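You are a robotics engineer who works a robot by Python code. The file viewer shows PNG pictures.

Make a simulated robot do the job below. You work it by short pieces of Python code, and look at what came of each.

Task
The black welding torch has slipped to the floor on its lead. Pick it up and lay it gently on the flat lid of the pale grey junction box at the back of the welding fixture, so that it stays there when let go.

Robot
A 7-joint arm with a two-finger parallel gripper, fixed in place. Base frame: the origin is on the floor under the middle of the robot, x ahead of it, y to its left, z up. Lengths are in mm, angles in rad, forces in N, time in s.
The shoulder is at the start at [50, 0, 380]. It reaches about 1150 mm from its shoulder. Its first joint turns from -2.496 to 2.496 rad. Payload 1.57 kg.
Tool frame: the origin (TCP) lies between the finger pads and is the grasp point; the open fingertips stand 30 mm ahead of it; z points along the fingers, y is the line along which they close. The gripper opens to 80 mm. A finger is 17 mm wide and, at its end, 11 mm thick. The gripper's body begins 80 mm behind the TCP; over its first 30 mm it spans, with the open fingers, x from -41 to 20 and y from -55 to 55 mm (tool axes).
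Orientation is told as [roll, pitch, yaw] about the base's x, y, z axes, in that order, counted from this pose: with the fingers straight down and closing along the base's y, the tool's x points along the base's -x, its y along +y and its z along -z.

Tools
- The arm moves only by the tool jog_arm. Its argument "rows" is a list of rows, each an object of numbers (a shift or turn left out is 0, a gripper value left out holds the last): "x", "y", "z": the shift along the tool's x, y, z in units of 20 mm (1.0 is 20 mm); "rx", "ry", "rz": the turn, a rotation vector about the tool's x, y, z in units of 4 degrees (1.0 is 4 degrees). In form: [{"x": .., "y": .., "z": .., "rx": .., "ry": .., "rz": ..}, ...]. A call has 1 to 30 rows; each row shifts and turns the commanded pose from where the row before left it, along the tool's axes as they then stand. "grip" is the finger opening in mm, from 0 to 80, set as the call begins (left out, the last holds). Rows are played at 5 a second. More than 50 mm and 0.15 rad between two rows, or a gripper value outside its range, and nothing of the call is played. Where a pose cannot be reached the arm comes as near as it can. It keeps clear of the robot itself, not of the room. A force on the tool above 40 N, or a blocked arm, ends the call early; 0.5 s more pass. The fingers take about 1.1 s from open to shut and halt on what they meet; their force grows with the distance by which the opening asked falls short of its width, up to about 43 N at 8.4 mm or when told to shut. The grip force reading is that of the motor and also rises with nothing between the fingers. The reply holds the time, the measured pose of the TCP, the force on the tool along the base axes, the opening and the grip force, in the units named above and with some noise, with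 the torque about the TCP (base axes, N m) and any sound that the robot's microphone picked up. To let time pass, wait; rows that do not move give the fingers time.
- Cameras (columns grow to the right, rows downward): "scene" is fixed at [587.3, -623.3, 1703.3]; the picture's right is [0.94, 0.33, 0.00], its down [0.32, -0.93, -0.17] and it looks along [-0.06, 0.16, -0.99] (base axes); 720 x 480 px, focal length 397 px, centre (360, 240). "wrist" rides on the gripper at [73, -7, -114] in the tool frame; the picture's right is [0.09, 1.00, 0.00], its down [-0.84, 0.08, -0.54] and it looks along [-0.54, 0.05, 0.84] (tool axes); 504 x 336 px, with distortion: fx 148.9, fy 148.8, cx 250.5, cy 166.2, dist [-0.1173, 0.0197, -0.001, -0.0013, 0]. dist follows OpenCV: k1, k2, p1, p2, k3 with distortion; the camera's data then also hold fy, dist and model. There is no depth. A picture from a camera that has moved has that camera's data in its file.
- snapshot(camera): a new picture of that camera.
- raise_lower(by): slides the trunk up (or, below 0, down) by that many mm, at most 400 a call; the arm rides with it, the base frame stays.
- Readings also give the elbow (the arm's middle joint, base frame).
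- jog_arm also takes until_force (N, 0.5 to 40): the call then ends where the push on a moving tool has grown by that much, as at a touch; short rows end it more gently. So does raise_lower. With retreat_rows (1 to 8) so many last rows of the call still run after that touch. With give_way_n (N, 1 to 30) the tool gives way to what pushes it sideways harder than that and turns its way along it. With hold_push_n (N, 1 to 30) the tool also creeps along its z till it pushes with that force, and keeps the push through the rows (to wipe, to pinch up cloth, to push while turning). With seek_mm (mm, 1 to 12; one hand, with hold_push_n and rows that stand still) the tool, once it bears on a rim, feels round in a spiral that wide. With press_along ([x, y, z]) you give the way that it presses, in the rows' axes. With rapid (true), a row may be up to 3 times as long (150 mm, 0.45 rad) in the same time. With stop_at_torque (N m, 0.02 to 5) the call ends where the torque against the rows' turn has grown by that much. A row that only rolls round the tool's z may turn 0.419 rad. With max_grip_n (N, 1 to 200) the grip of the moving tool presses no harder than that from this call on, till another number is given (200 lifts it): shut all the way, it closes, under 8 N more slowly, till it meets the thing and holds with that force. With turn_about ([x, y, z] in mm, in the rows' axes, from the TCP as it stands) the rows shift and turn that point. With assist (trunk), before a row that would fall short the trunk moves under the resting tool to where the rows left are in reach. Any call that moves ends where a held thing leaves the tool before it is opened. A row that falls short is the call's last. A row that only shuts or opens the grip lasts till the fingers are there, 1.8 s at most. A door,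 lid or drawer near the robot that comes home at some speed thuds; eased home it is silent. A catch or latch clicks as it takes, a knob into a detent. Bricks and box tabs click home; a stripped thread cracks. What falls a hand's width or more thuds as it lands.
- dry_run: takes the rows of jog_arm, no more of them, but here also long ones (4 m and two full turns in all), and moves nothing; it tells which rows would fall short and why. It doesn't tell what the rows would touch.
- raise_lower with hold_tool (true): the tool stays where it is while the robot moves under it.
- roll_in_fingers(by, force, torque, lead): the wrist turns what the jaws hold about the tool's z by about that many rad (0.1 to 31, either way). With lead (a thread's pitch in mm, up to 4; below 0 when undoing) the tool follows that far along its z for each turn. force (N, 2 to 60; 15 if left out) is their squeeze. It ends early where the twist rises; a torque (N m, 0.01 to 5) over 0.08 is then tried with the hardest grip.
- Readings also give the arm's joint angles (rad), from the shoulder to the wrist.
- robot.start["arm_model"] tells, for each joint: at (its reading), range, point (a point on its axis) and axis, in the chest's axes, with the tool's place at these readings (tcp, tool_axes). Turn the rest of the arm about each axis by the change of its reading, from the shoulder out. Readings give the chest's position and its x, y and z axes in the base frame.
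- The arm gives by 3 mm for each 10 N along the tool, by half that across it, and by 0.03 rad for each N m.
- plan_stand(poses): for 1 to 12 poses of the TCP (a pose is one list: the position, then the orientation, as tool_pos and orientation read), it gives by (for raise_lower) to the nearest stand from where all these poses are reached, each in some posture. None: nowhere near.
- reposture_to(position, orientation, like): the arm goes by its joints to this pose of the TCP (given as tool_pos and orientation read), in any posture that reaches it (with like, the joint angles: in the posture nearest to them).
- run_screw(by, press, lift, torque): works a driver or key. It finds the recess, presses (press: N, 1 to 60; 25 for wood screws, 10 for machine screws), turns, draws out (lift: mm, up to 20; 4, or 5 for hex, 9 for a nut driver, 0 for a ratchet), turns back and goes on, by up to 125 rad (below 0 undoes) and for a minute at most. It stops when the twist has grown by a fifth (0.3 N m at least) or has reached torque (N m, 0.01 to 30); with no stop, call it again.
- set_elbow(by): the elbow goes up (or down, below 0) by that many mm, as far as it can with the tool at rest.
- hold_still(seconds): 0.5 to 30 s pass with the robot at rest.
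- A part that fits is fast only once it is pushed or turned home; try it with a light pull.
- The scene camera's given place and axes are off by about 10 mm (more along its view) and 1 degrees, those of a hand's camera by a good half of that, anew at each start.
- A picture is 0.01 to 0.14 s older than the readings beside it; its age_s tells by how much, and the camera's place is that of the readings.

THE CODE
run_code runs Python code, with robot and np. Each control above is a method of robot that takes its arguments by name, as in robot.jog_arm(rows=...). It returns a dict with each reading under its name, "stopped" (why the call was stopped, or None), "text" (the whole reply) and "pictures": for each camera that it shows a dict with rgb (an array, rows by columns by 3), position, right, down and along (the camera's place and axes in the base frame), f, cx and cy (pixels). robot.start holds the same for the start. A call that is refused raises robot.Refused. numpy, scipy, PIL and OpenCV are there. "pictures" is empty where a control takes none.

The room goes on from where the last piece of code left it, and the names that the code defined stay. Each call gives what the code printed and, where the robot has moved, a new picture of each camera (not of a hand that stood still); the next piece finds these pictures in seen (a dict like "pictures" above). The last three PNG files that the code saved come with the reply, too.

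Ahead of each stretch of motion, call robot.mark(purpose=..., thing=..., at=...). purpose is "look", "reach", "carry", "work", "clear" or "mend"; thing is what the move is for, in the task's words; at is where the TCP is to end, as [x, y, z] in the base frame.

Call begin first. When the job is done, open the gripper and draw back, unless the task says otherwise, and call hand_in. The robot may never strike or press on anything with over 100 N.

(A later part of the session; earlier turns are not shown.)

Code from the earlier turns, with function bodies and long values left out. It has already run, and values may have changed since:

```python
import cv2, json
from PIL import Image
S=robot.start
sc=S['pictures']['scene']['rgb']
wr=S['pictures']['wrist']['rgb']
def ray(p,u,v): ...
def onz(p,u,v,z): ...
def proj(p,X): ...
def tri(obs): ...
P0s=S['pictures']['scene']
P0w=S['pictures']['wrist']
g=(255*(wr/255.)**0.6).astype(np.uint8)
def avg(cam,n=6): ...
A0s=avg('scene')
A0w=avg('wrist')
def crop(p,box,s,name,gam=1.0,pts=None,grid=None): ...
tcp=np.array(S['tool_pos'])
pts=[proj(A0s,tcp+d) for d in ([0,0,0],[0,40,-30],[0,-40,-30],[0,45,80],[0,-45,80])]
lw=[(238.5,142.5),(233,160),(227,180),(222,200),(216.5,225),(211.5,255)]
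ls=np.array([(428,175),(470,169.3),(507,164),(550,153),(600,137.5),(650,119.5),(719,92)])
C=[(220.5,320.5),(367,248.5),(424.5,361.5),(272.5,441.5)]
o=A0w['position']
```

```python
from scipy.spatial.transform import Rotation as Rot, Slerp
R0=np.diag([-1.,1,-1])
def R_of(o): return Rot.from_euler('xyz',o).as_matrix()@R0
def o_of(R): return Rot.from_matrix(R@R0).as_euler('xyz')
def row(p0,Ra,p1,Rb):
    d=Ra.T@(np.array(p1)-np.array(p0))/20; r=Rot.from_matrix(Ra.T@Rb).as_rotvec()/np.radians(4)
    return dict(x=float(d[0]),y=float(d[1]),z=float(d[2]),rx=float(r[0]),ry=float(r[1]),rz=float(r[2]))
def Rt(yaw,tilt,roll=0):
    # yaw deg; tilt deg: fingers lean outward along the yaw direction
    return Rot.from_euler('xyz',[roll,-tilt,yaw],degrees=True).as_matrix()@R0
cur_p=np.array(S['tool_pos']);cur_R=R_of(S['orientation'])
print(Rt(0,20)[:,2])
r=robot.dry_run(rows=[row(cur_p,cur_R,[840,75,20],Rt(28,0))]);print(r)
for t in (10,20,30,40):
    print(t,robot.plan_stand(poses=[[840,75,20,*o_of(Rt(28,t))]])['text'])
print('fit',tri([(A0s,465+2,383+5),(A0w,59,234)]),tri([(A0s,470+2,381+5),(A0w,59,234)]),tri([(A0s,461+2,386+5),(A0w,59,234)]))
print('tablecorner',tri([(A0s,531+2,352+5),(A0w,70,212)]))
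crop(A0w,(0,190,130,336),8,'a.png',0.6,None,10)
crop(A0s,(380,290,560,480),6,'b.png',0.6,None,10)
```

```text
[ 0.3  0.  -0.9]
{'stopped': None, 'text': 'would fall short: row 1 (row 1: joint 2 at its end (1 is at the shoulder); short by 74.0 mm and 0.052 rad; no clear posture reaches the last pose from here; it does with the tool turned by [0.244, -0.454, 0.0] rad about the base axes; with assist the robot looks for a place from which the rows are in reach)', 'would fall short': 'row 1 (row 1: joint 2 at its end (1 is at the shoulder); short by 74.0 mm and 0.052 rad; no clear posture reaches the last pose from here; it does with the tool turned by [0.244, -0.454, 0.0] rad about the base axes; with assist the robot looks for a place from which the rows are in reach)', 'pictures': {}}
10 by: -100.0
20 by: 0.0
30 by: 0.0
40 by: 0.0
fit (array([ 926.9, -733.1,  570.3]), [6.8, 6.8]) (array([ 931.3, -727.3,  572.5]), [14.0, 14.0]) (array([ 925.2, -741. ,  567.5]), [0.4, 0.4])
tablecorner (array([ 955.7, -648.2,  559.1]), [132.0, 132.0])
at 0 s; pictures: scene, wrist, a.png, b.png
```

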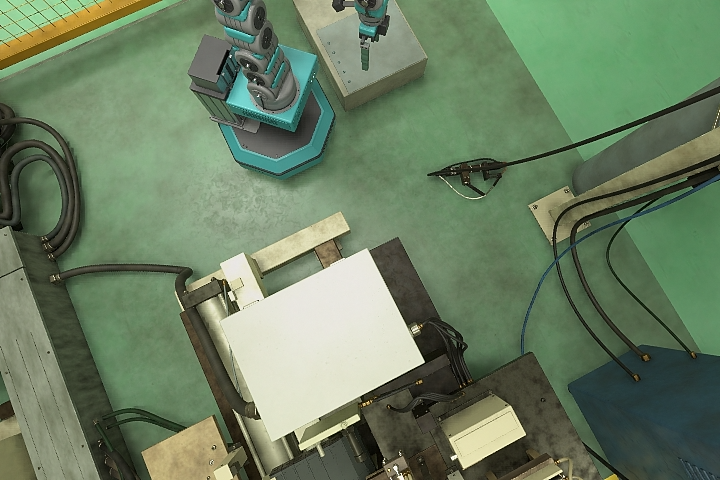

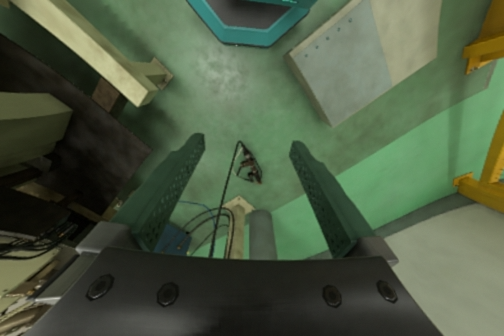

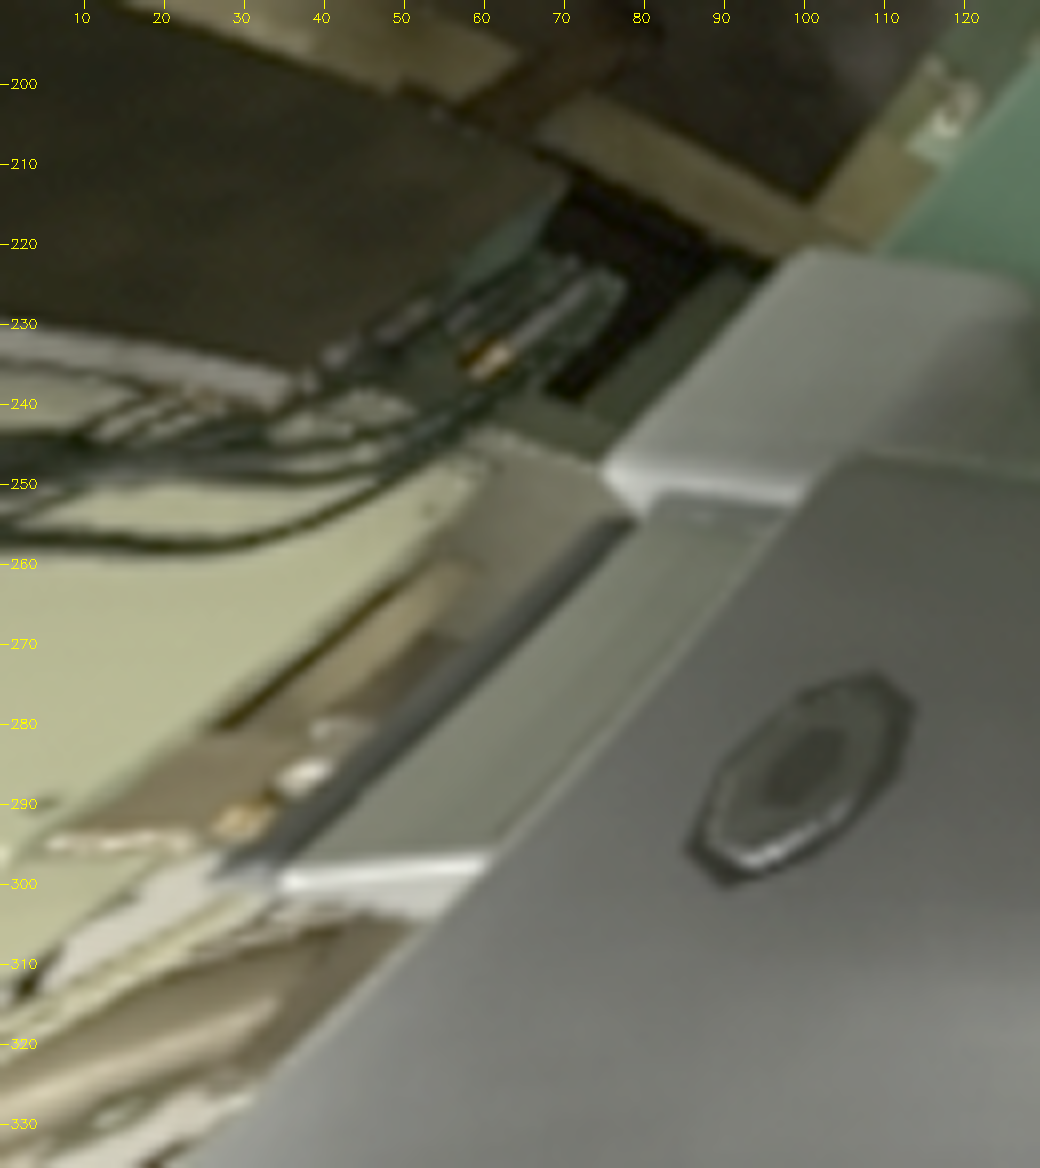

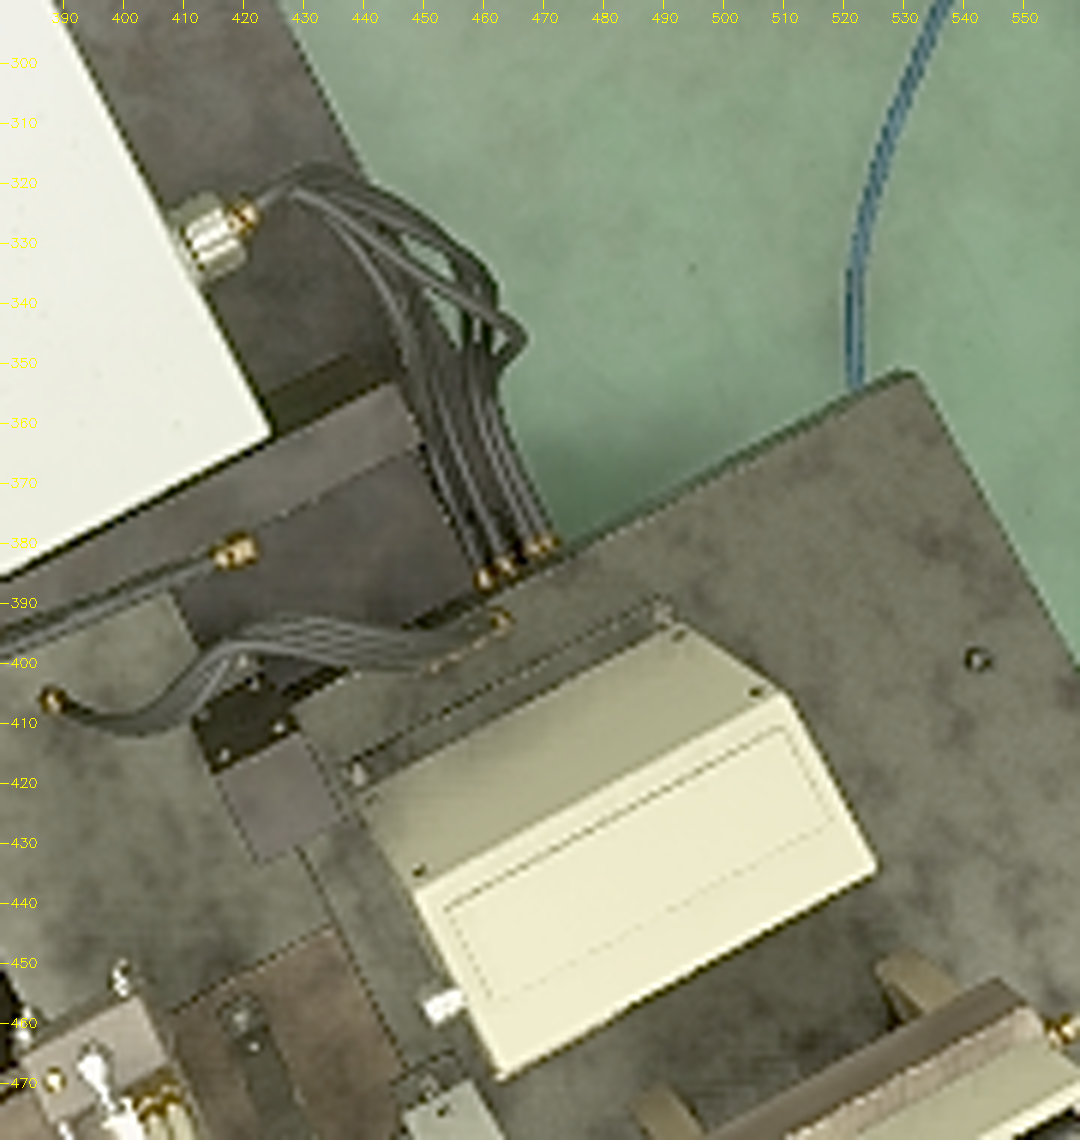

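```python
import time
t0=time.time()
for z in (780,860,940,1020):
    print('z',z)
    for tilt in (20,30,40,50):
        out=[]
        for yaw in (-55,-35,-15,5,25):
            out.append(robot.plan_stand(poses=[[540,-715,z,*o_of(Rt(yaw,tilt))]])['by'])
        print('  tilt',tilt,out)
print(time.time()-t0)
```

```text
z 780
  tilt 20 [None, None, None, None, None]
  tilt 30 [None, None, None, None, None]
  tilt 40 [None, None, None, None, None]
  tilt 50 [100.0, 100.0, None, None, None]
z 860
  tilt 20 [None, None, None, None, None]
  tilt 30 [None, None, None, None, None]
  tilt 40 [None, None, None, None, None]
  tilt 50 [None, None, None, None, None]
z 940
  tilt 20 [None, None, None, None, None]
  tilt 30 [None, None, None, None, None]
  tilt 40 [None, None, None, None, None]
  tilt 50 [None, None, None, None, None]
z 1020
  tilt 20 [None, None, None, None, None]
  tilt 30 [None, None, None, None, None]
  tilt 40 [None, None, None, None, None]
  tilt 50 [None, None, None, None, None]
5.28457498550415
at 0 s; pictures: scene, wrist
```

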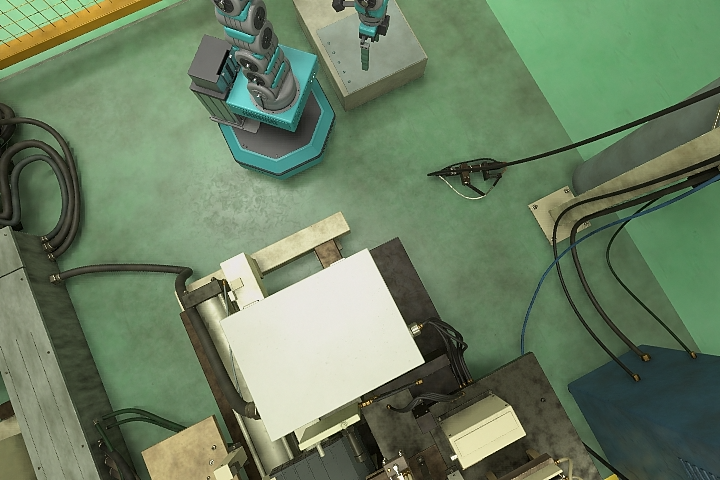

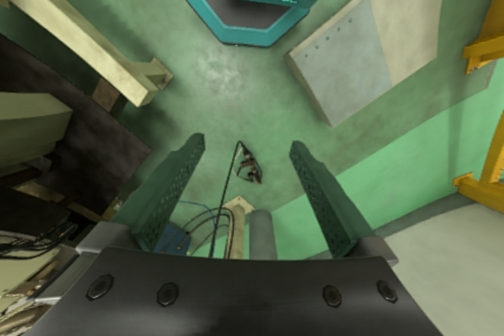

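```python
def ok(p,R): return robot.plan_stand(poses=[[*map(float,p),*map(float,o_of(R))]])['by']
def maxr(z,tilt,az=-55,dy=0,roll=0):
    lo,hi=500,1200
    f=lambda r: ok([50+r*np.cos(np.radians(az)),r*np.sin(np.radians(az)),z],Rt(az+dy,tilt,roll)) is not None
    for lo in (750,650,550,450):
        if f(lo): break
    else: return None
    while hi-lo>8:
        m=(lo+hi)/2
        if f(m): lo=m
        else: hi=m
    return int(lo)
print('tilt   ',list(range(0,100,10)))
for z in (700,800,900,1000,1100):
    print(z,[maxr(z,t) for t in range(0,100,10)])
for z in (700,800,900,1000):
    Q=np.array([onz(A0s,u+2,v+5,z) for u,v in C]); print(z,Q[:,:2].round().tolist(),'r ctr',np.linalg.norm(Q.mean(0)[:2]-[50,0]).round(),'r near edge',np.linalg.norm((Q[0]+Q[1])[:2]/2-[50,0]).round())
```

```text
tilt    [0, 10, 20, 30, 40, 50, 60, 70, 80, 90]
code7:5: UserWarning: Gimbal lock detected. Setting third angle to zero since it is not possible to uniquely determine all angles.
  f=lambda r: ok([50+r*np.cos(np.radians(az)),r*np.sin(np.radians(az)),z],Rt(az+dy,tilt,roll)) is not None
700 [667, 731, 785, 834, 883, 925, 960, 989, 1010, 1024]
800 [560, 654, 727, 778, 834, 883, 925, 960, 989, 1003]
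900 [None, 508, 626, 701, 764, 820, 869, 911, 946, 967]
1000 [None, None, None, 575, 662, 731, 792, 848, 890, 918]
1100 [None, None, None, None, 485, 600, 684, 750, 806, 848]
700 [[280.0, -775.0], [564.0, -486.0], [786.0, -702.0], [503.0, -992.0]] r ctr 883.0 r near edge 732.0
800 [[310.0, -760.0], [566.0, -499.0], [766.0, -694.0], [511.0, -956.0]] r ctr 876.0 r near edge 740.0
900 [[341.0, -745.0], [568.0, -513.0], [746.0, -686.0], [520.0, -919.0]] r ctr 870.0 r near edge 748.0
1000 [[372.0, -729.0], [571.0, -527.0], [727.0, -678.0], [528.0, -882.0]] r ctr 863.0 r near edge 756.0
at 0 s; pictures: scene, wrist
```

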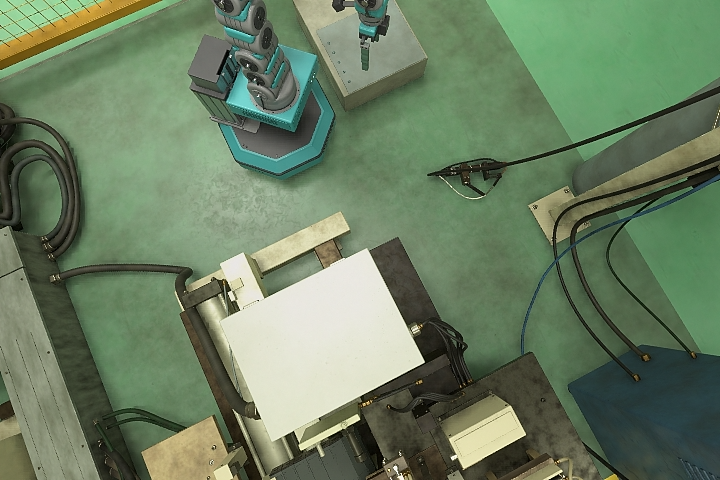

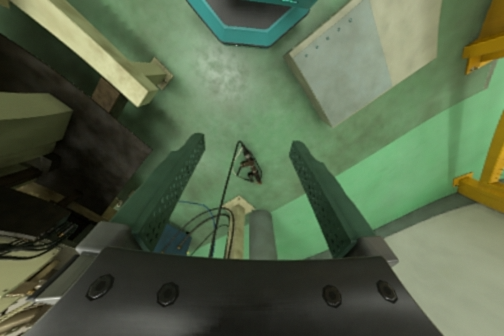

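```python
import warnings; warnings.filterwarnings('ignore')
FL=np.diag([-1.,-1,1])
print('side grasp, lean to -62')
for t in (30,40,50,60): print(t,ok([845,30,30],Rt(-62,t)),ok([845,30,30],Rt(-62,t)@FL))
print('side grasp, lean to 118')
for t in (30,40,50,60): print(t,ok([845,30,30],Rt(118,t)),ok([845,30,30],Rt(118,t)@FL))
print('along')
for t in (30,40,50,60): print(t,ok([860,85,30],Rt(28,t)),ok([860,85,30],Rt(28,t)@FL))
print('lid flipped')
for yaw in (-70,-55,-40,-25):
    print(yaw,[ (ok([50+r*np.cos(np.radians(-55)),r*np.sin(np.radians(-55)),850],Rt(yaw,50)),ok([50+r*np.cos(np.radians(-55)),r*np.sin(np.radians(-55)),850],Rt(yaw,50)@FL)) for r in (780,810,840)])
# cable height
cs=np.array([(420,326),(428,321),(440,329),(452,337),(466,345)],float)+[2,5]
for u,v in [(0,257),(25,258),(0,246)]:
    best=min(((tri([(A0w,u,v),(A0s,*(cs[i]+(cs[i+1]-cs[i])*s))])) for i in range(4) for s in np.linspace(0,1,10)),key=lambda a:a[1][0]); print(best)
for z in (600,650,700,750,800,850): print(z,proj(A0w,[566,-499,z]),proj(A0w,[766,-694,z]))
```

```text
side grasp, lean to -62
30 -100.0 -100.0
40 -100.0 -100.0
50 -100.0 -100.0
60 None None
side grasp, lean to 118
30 None None
40 None None
50 None None
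60 None None
along
30 0.0 0.0
40 0.0 0.0
50 0.0 0.0
60 0.0 0.0
lid flipped
-70 [(100.0, 100.0), (100.0, 100.0), (100.0, 100.0)]
-55 [(100.0, 100.0), (100.0, 100.0), (100.0, 100.0)]
-40 [(100.0, 100.0), (100.0, 100.0), (100.0, 100.0)]
-25 [(100.0, 100.0), (100.0, 100.0), (None, None)]
(array([ 773.8, -608.6,  695.8]), [0.6, 0.6])
(array([ 828.7, -622.5,  683.5]), [0.0, 0.0])
(array([ 756.5, -621.3,  678.3]), [0.5, 0.5])
600 [ 39.6 176.5] [ 25.2 219.2]
650 [  2.4 190.6] [-10.2 236.8]
700 [-80.  215.1] [-78.  266.9]
750 [-337.   282.6] [-231.7  331.4]
800 [-1482.   598.] [-642.2  504.6]
850 [-9461.2  3081.1] [-1949.7  1081.3]
at 0 s; pictures: scene, wrist
```

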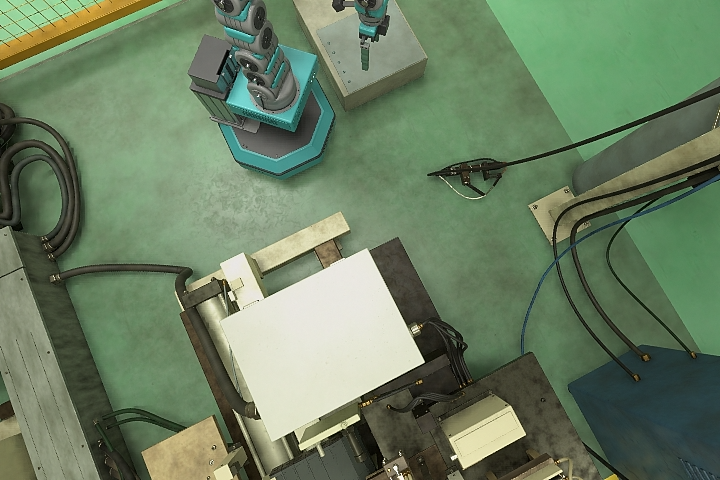

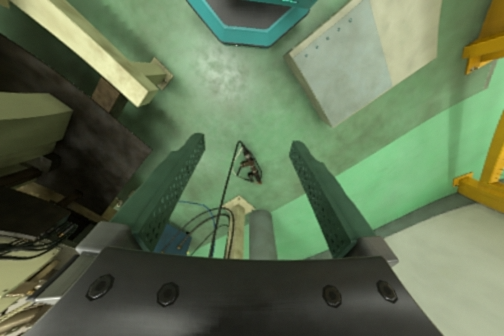

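```python
Rs=R_of(S['orientation']); ps=np.array(S['tool_pos'])
camT=Rs.T@(P0w['position']-ps); camR={k:Rs.T@P0w[k] for k in('right','down','along')}
print(camT,camR)
def wcam(p,R):
    q=dict(P0w); q['position']=np.array(p)+R@camT
    for k in camR: q[k]=R@camR[k]
    return q
def path(way,p0,Ra,step=40,rstep=0.11,ease=True):
    """way: list of (p,R). Smooth rows through the way points."""
    from scipy.interpolate import PchipInterpolator, CubicSpline
    from scipy.spatial.transform import RotationSpline
    Ps=[np.array(p0,float)]+[np.array(p,float) for p,_ in way]; Rr=Rot.from_matrix([Ra]+[R for _,R in way])
    L=[0]
    for i in range(1,len(Ps)):
        L.append(L[-1]+max(np.linalg.norm(Ps[i]-Ps[i-1])/step,(Rr[i-1].inv()*Rr[i]).magnitude()/rstep,1e-3))
    L=np.array(L); fp=PchipInterpolator(L,np.array(Ps)); fr=Slerp(L,Rr)
    n=int(np.ceil(L[-1]))+(2 if ease else 0)
    while True:
        w=np.ones(n)
        if ease and n>=4: w[0]=w[-1]=0.35; w[1]=w[-2]=0.75
        s=np.concatenate([[0],np.cumsum(w)])/w.sum()*L[-1]; s[-1]=L[-1]
        PP=fp(s); RR=fr(s).as_matrix()
        rows=[row(PP[i],RR[i],PP[i+1],RR[i+1]) for i in range(n)]
        if all(np.linalg.norm([r['x'],r['y'],r['z']])*20<min(49,step*1.22) and np.linalg.norm([r['rx'],r['ry'],r['rz']])*np.radians(4)<0.148 for r in rows): return rows
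        n+=1
for p,y,t in [([520,100,680],-40,25),([520,100,650],-45,30),([560,110,620],-50,35)]:
    q=wcam(p,Rt(y,t)); print(p,q['position'],[proj(q,X).round() for X in ([310,-760,800],[566,-499,800],[766,-694,800],[840,70,20])])
    rows=path([(p,Rt(y,t))],ps,Rs); print(len(rows),robot.dry_run(rows=rows)['text'])
```

```text
[  73.8   -7.1 -113.3] {'right': array([0.1, 1. , 0. ]), 'down': array([-0.8,  0.1, -0.5]), 'along': array([-0.5,  0. ,  0.8])}
[520, 100, 680] [427.5 168.3 751.5] [array([-79., 264.]), array([104., 257.]), array([144., 257.]), array([288.,  87.])]
10 every row is in reach
[520, 100, 650] [429.7 180.2 711.2] [array([ 22., 247.]), array([126., 256.]), array([162., 252.]), array([297.,  74.])]
11 every row is in reach
[560, 110, 620] [473.9 201.5 670.5] [array([ 53., 240.]), array([133., 252.]), array([171., 245.]), array([300.,  55.])]
12 every row is in reach
at 0 s; pictures: scene, wrist
```

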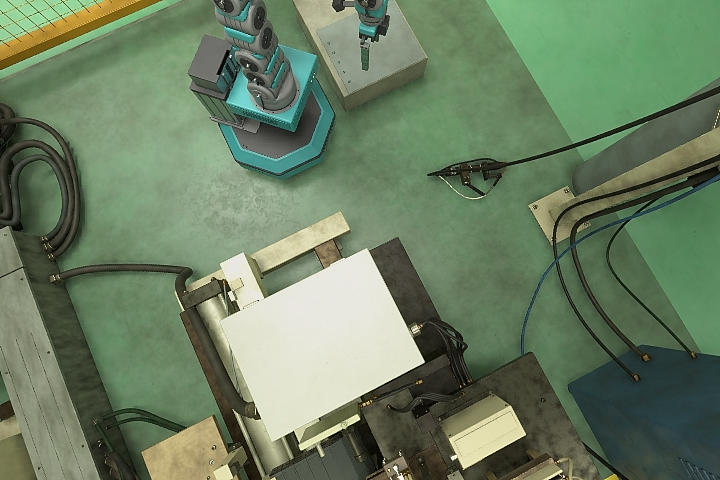

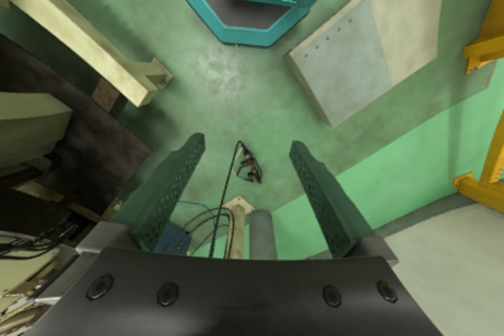

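```python
for p,y,t in [([540,110,660],-62,42),([560,120,640],-62,40),([580,130,600],-62,42),([600,140,560],-62,45)]:
    q=wcam(p,Rt(y,t)); print(p,q['position'],[proj(q,X).round() for X in ([310,-760,800],[566,-499,800],[766,-694,800],[840,70,20],[990,150,20],[690,-10,20])])
    rows=path([(p,Rt(y,t))],ps,Rs); print(len(rows),robot.dry_run(rows=rows)['text'])
```

```text
[540, 110, 660] [472.4 222.  694.8] [array([124., 216.]), array([180., 226.]), array([211., 222.]), array([323.,  21.]), array([363.,  29.]), array([279.,  13.])]
14 every row is in reach
[560, 120, 640] [493.  230.9 679.3] [array([118., 224.]), array([173., 235.]), array([206., 230.]), array([316.,  29.]), array([356.,  38.]), array([272.,  22.])]
14 every row is in reach
[580, 130, 600] [512.4 242.  634.8] [array([114., 226.]), array([168., 239.]), array([202., 231.]), array([313.,  27.]), array([356.,  37.]), array([266.,  20.])]
14 every row is in reach
[600, 140, 560] [531.6 253.4 587.9] [array([112., 226.]), array([163., 240.]), array([199., 230.]), array([312.,  23.]), array([358.,  32.]), array([261.,  15.])]
14 every row is in reach
at 0 s; pictures: scene, wrist
```

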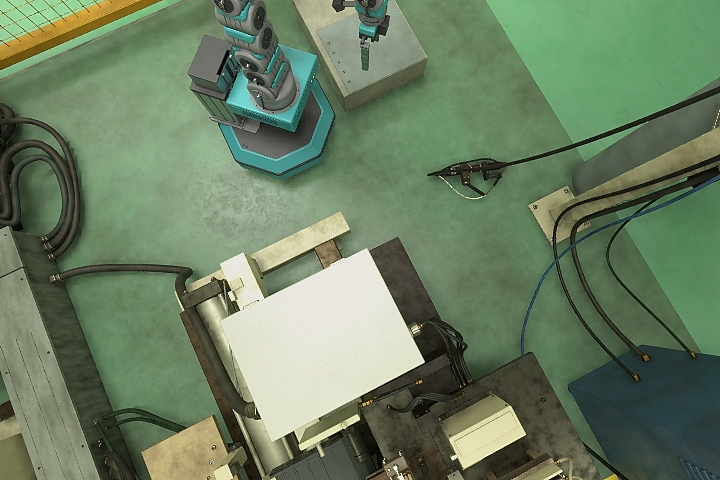

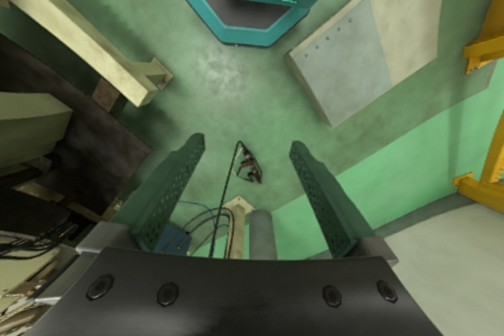

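```python
def st(r):
    global cur_p,cur_R,last
    last=r; cur_p=np.array(r['tool_pos'],float); cur_R=R_of(r['orientation']); print(r['text'])
robot.mark(purpose='reach',thing='black welding torch',at=[560,110,640])
rows=path([([560,110,640],Rt(-66,42))],ps,Rs)
r=robot.jog_arm(rows=rows); st(r)
A1w=avg('wrist');A1s=avg('scene')
crop(A1w,(0,0,504,336),3,'a.png',0.8,None,20)
crop(A1w,(130,170,270,270),10,'b.png',0.8,None,10)
```

```text
time: 3.6
tool_pos: [560.1, 108.8, 639.0]
orientation: [-0.003, -0.733, -1.149]
contact_force: [0.1, -0.1, -0.1]
moment: [0.01, 0.02, -0.01]
gripper_width: 79.8
gripper_force: 0.1
joint angles: [0.183, 0.059, -0.527, 0.248, 0.312, 0.532, 1.415]
elbow: [251.7, 229.1, 848.9]
joints allow a turn about the tool's z of: [1.571, -4.887]
trunk travel left (down, up): [-100.0, 110.0]
chest position: [0.8, 0.6, 461.9]
chest axes: [[1.0, 0.0, -0.0012], [0.0, 1.0, -0.0023], [0.0012, 0.0023, 1.0]]
at 4 s; pictures: scene, wrist, a.png, b.png
```

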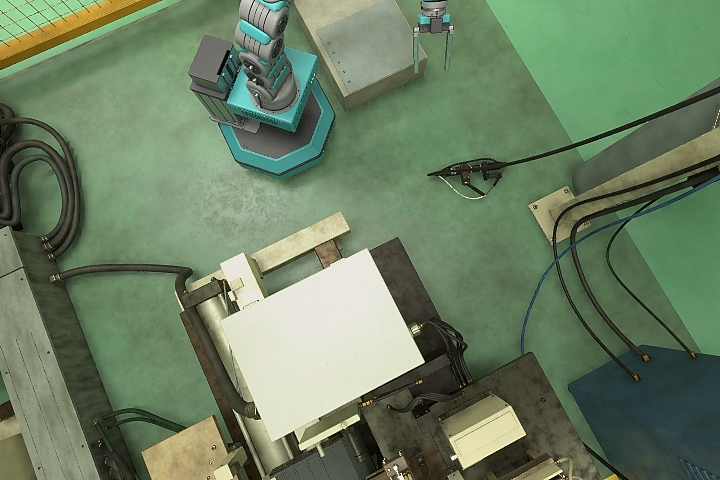

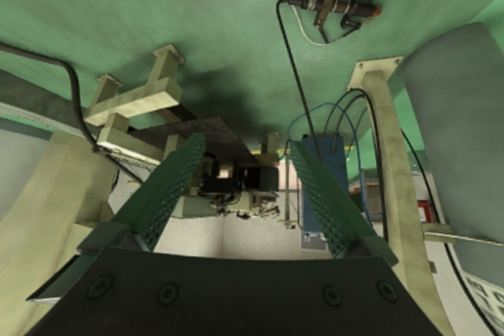

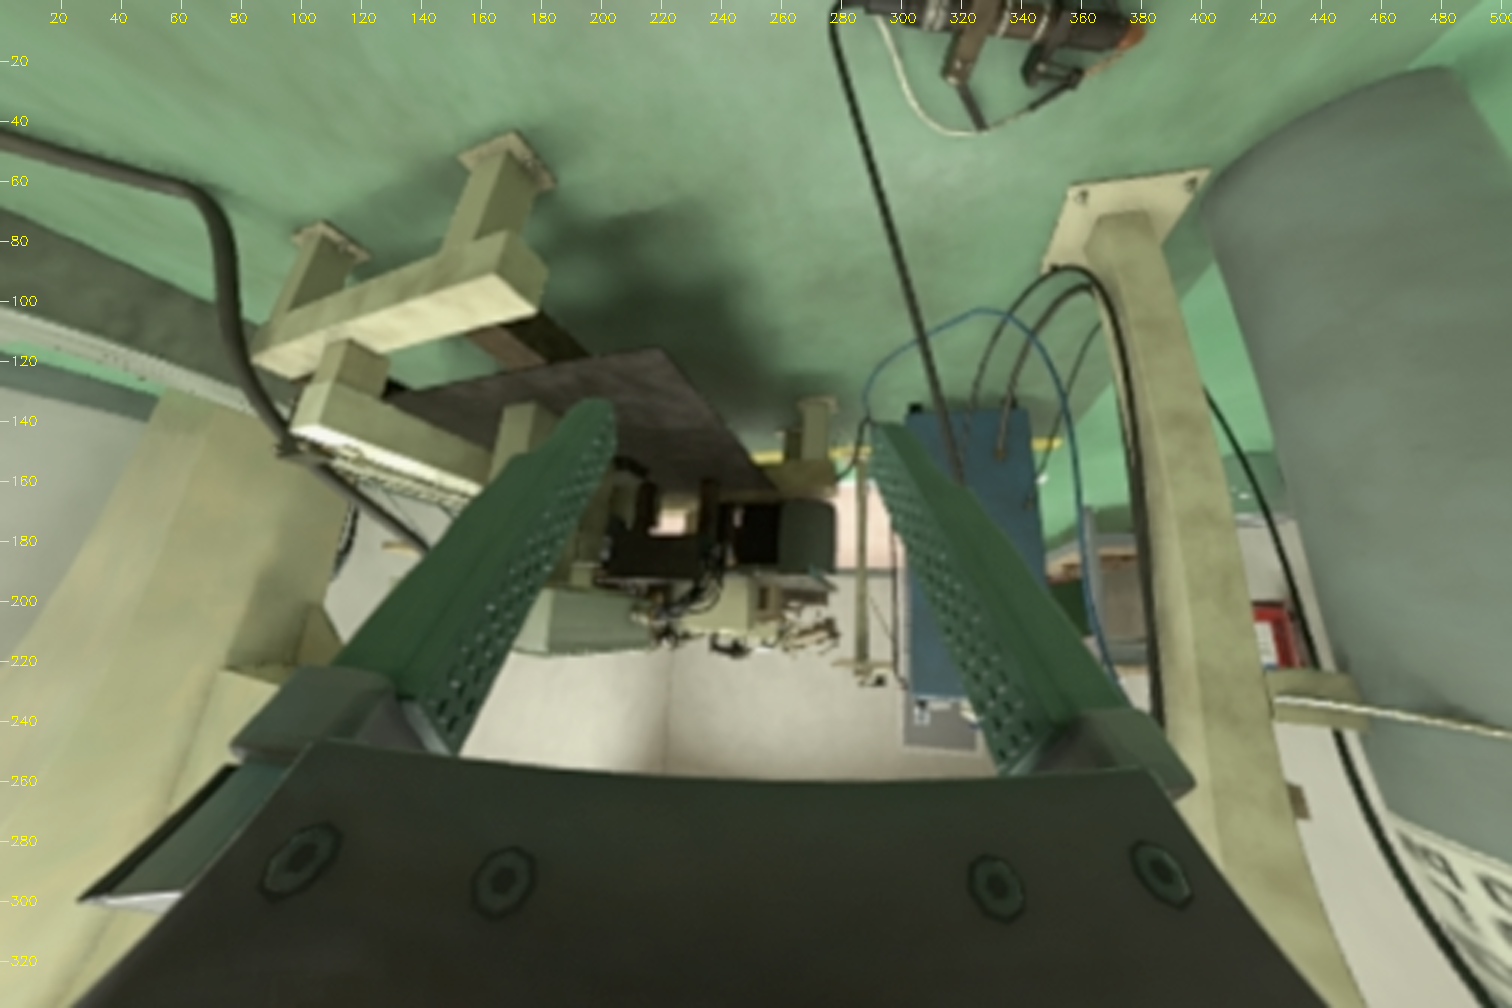

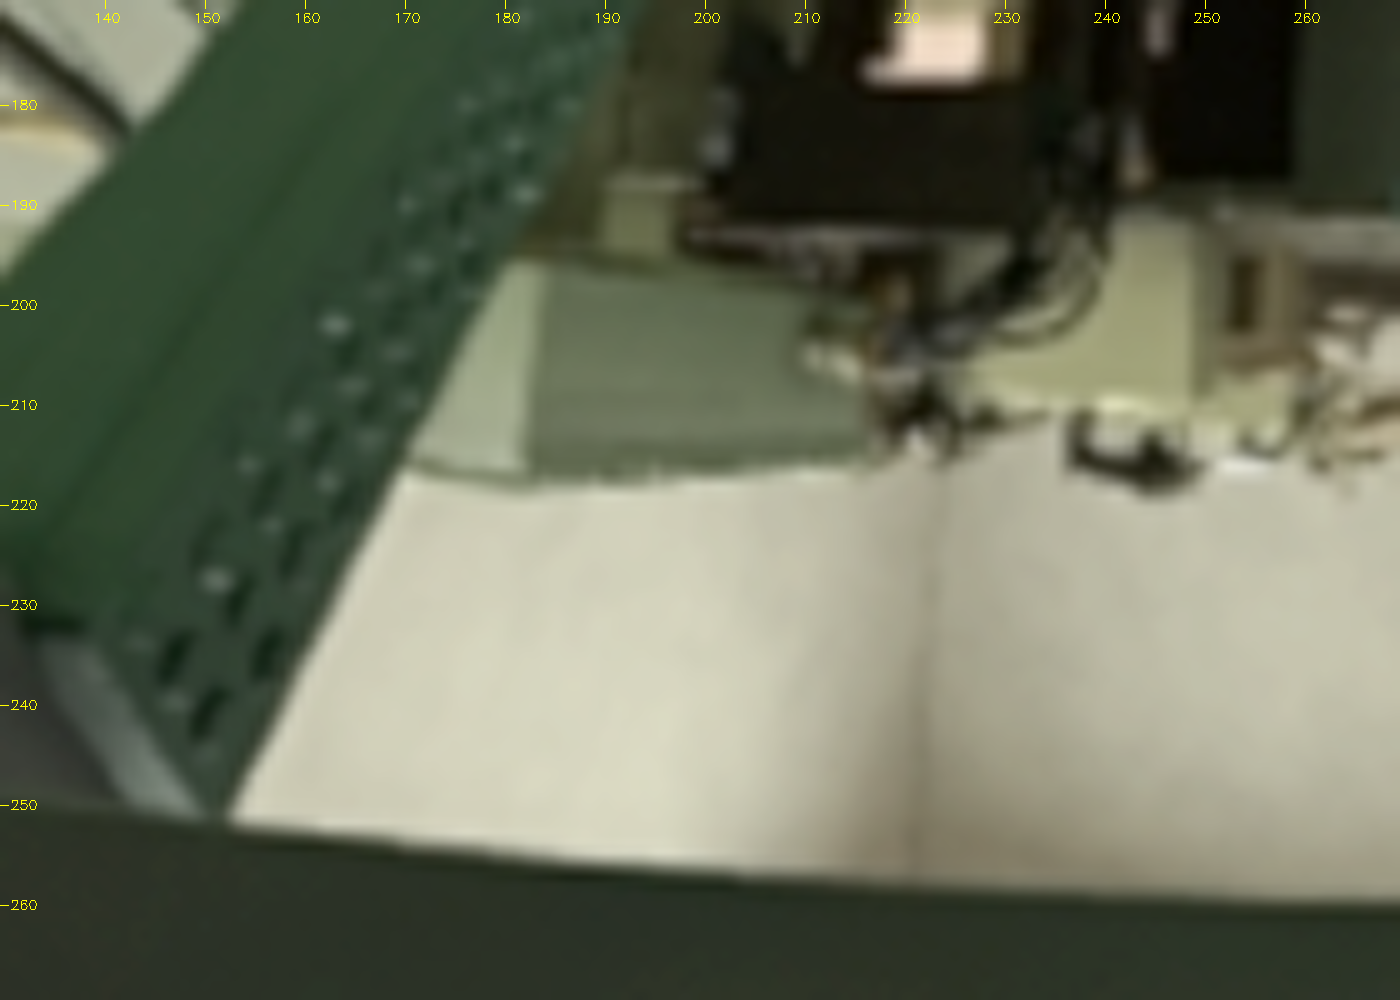

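```python
print(tri([(A0s,367+2,248.5+5),(A1w,181.8,218.3)]),tri([(A0s,424.5+2,361.5+5),(A1w,217,215.8)]))
p1,R1=cur_p.copy(),cur_R.copy()
crop(A1w,(270,0,410,100),10,'a.png',0.7,None,10)
crop(A1s,(400,0,470,85),12,'b.png',0.8,[proj(A1s,p1+R1@np.array(d)) for d in ([0,0,0],[0,45,30],[0,-45,30])],10)
crop(A1w,(130,30,240,130),10,'c.png',0.7,None,10)
```

```text
(array([ 556. , -492.6,  746.8]), [8.8, 8.8]) (array([ 769.7, -700.4,  744.9]), [7.5, 7.5])
at 4 s; pictures: a.png, b.png, c.png
```

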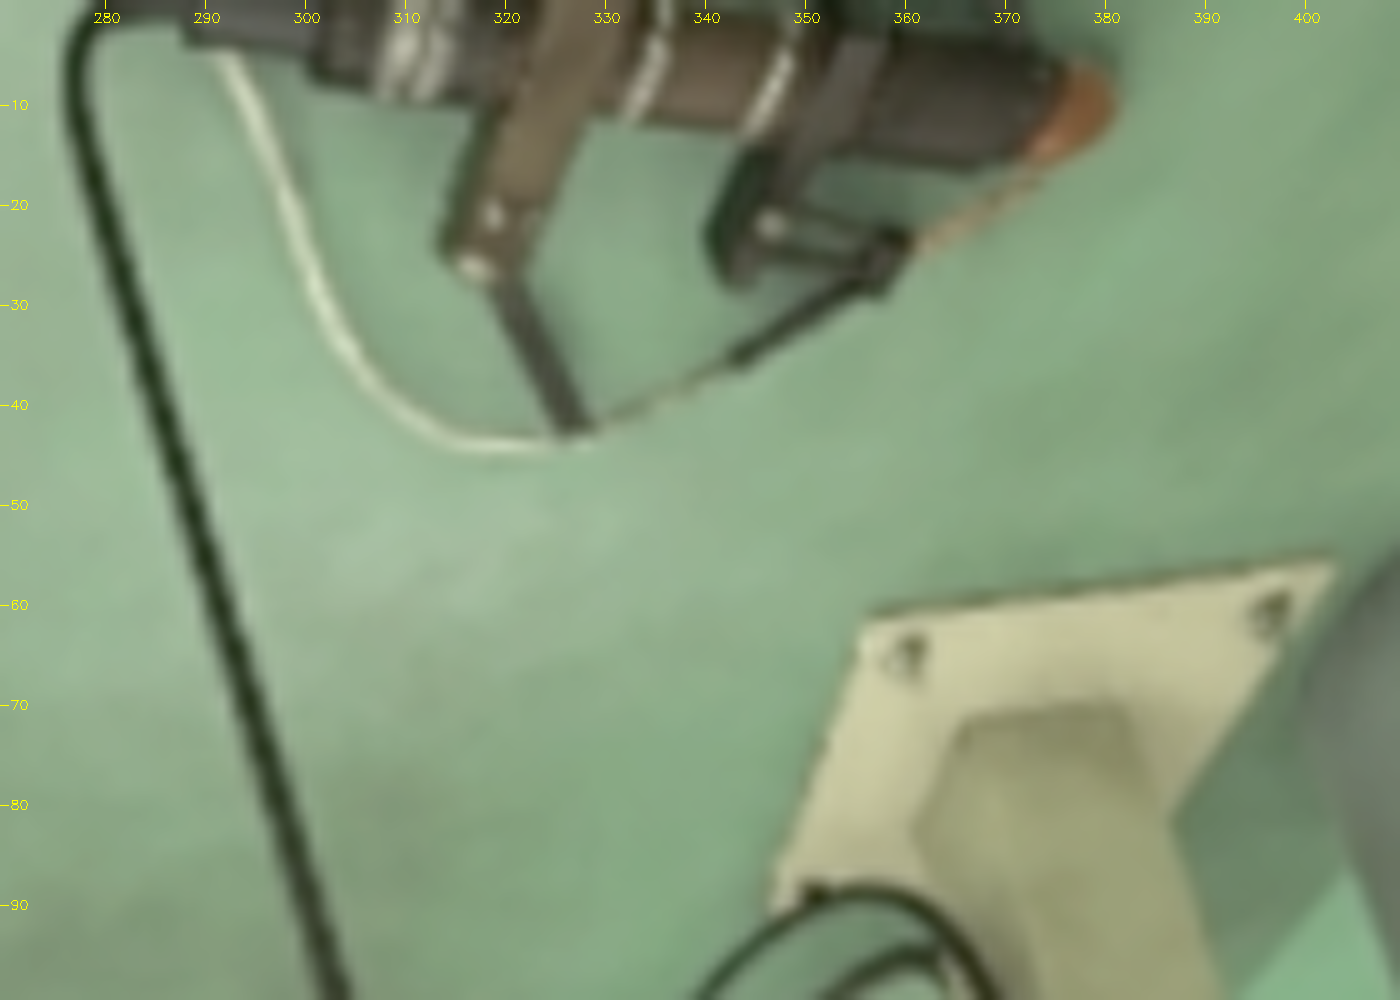

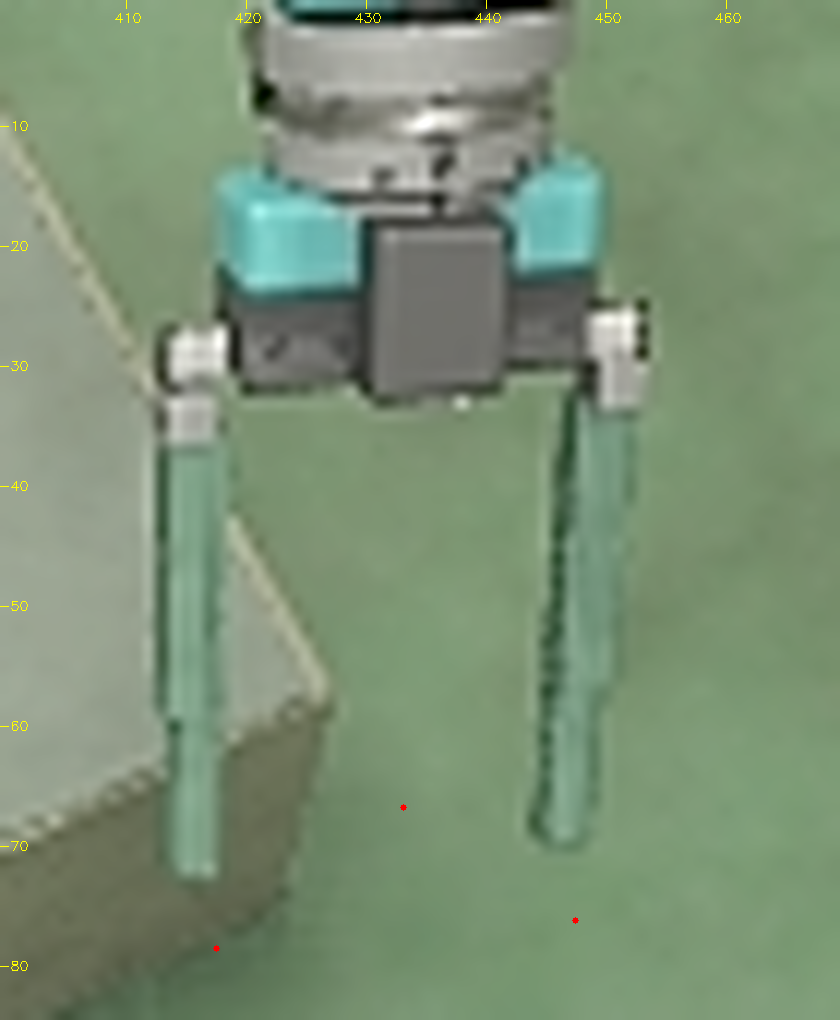

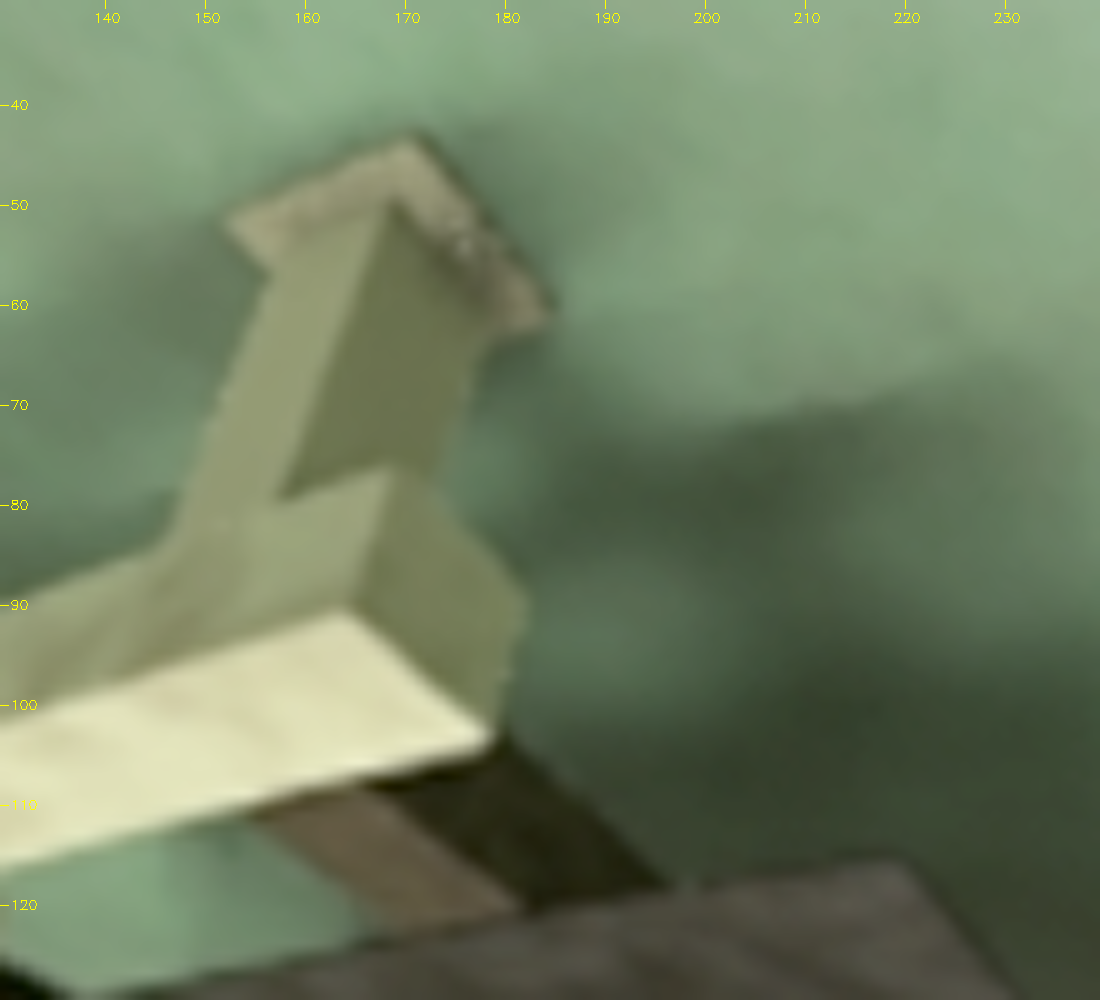

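```python
crop(A0s,(320,195,420,265),12,'a.png',0.8,None,10)
crop(A0s,(515,170,600,255),12,'b.png',0.8,None,10)
crop(A0w,(120,45,270,215),7,'c.png',0.7,None,10)
```

```text
at 4 s; pictures: a.png, b.png, c.png
```

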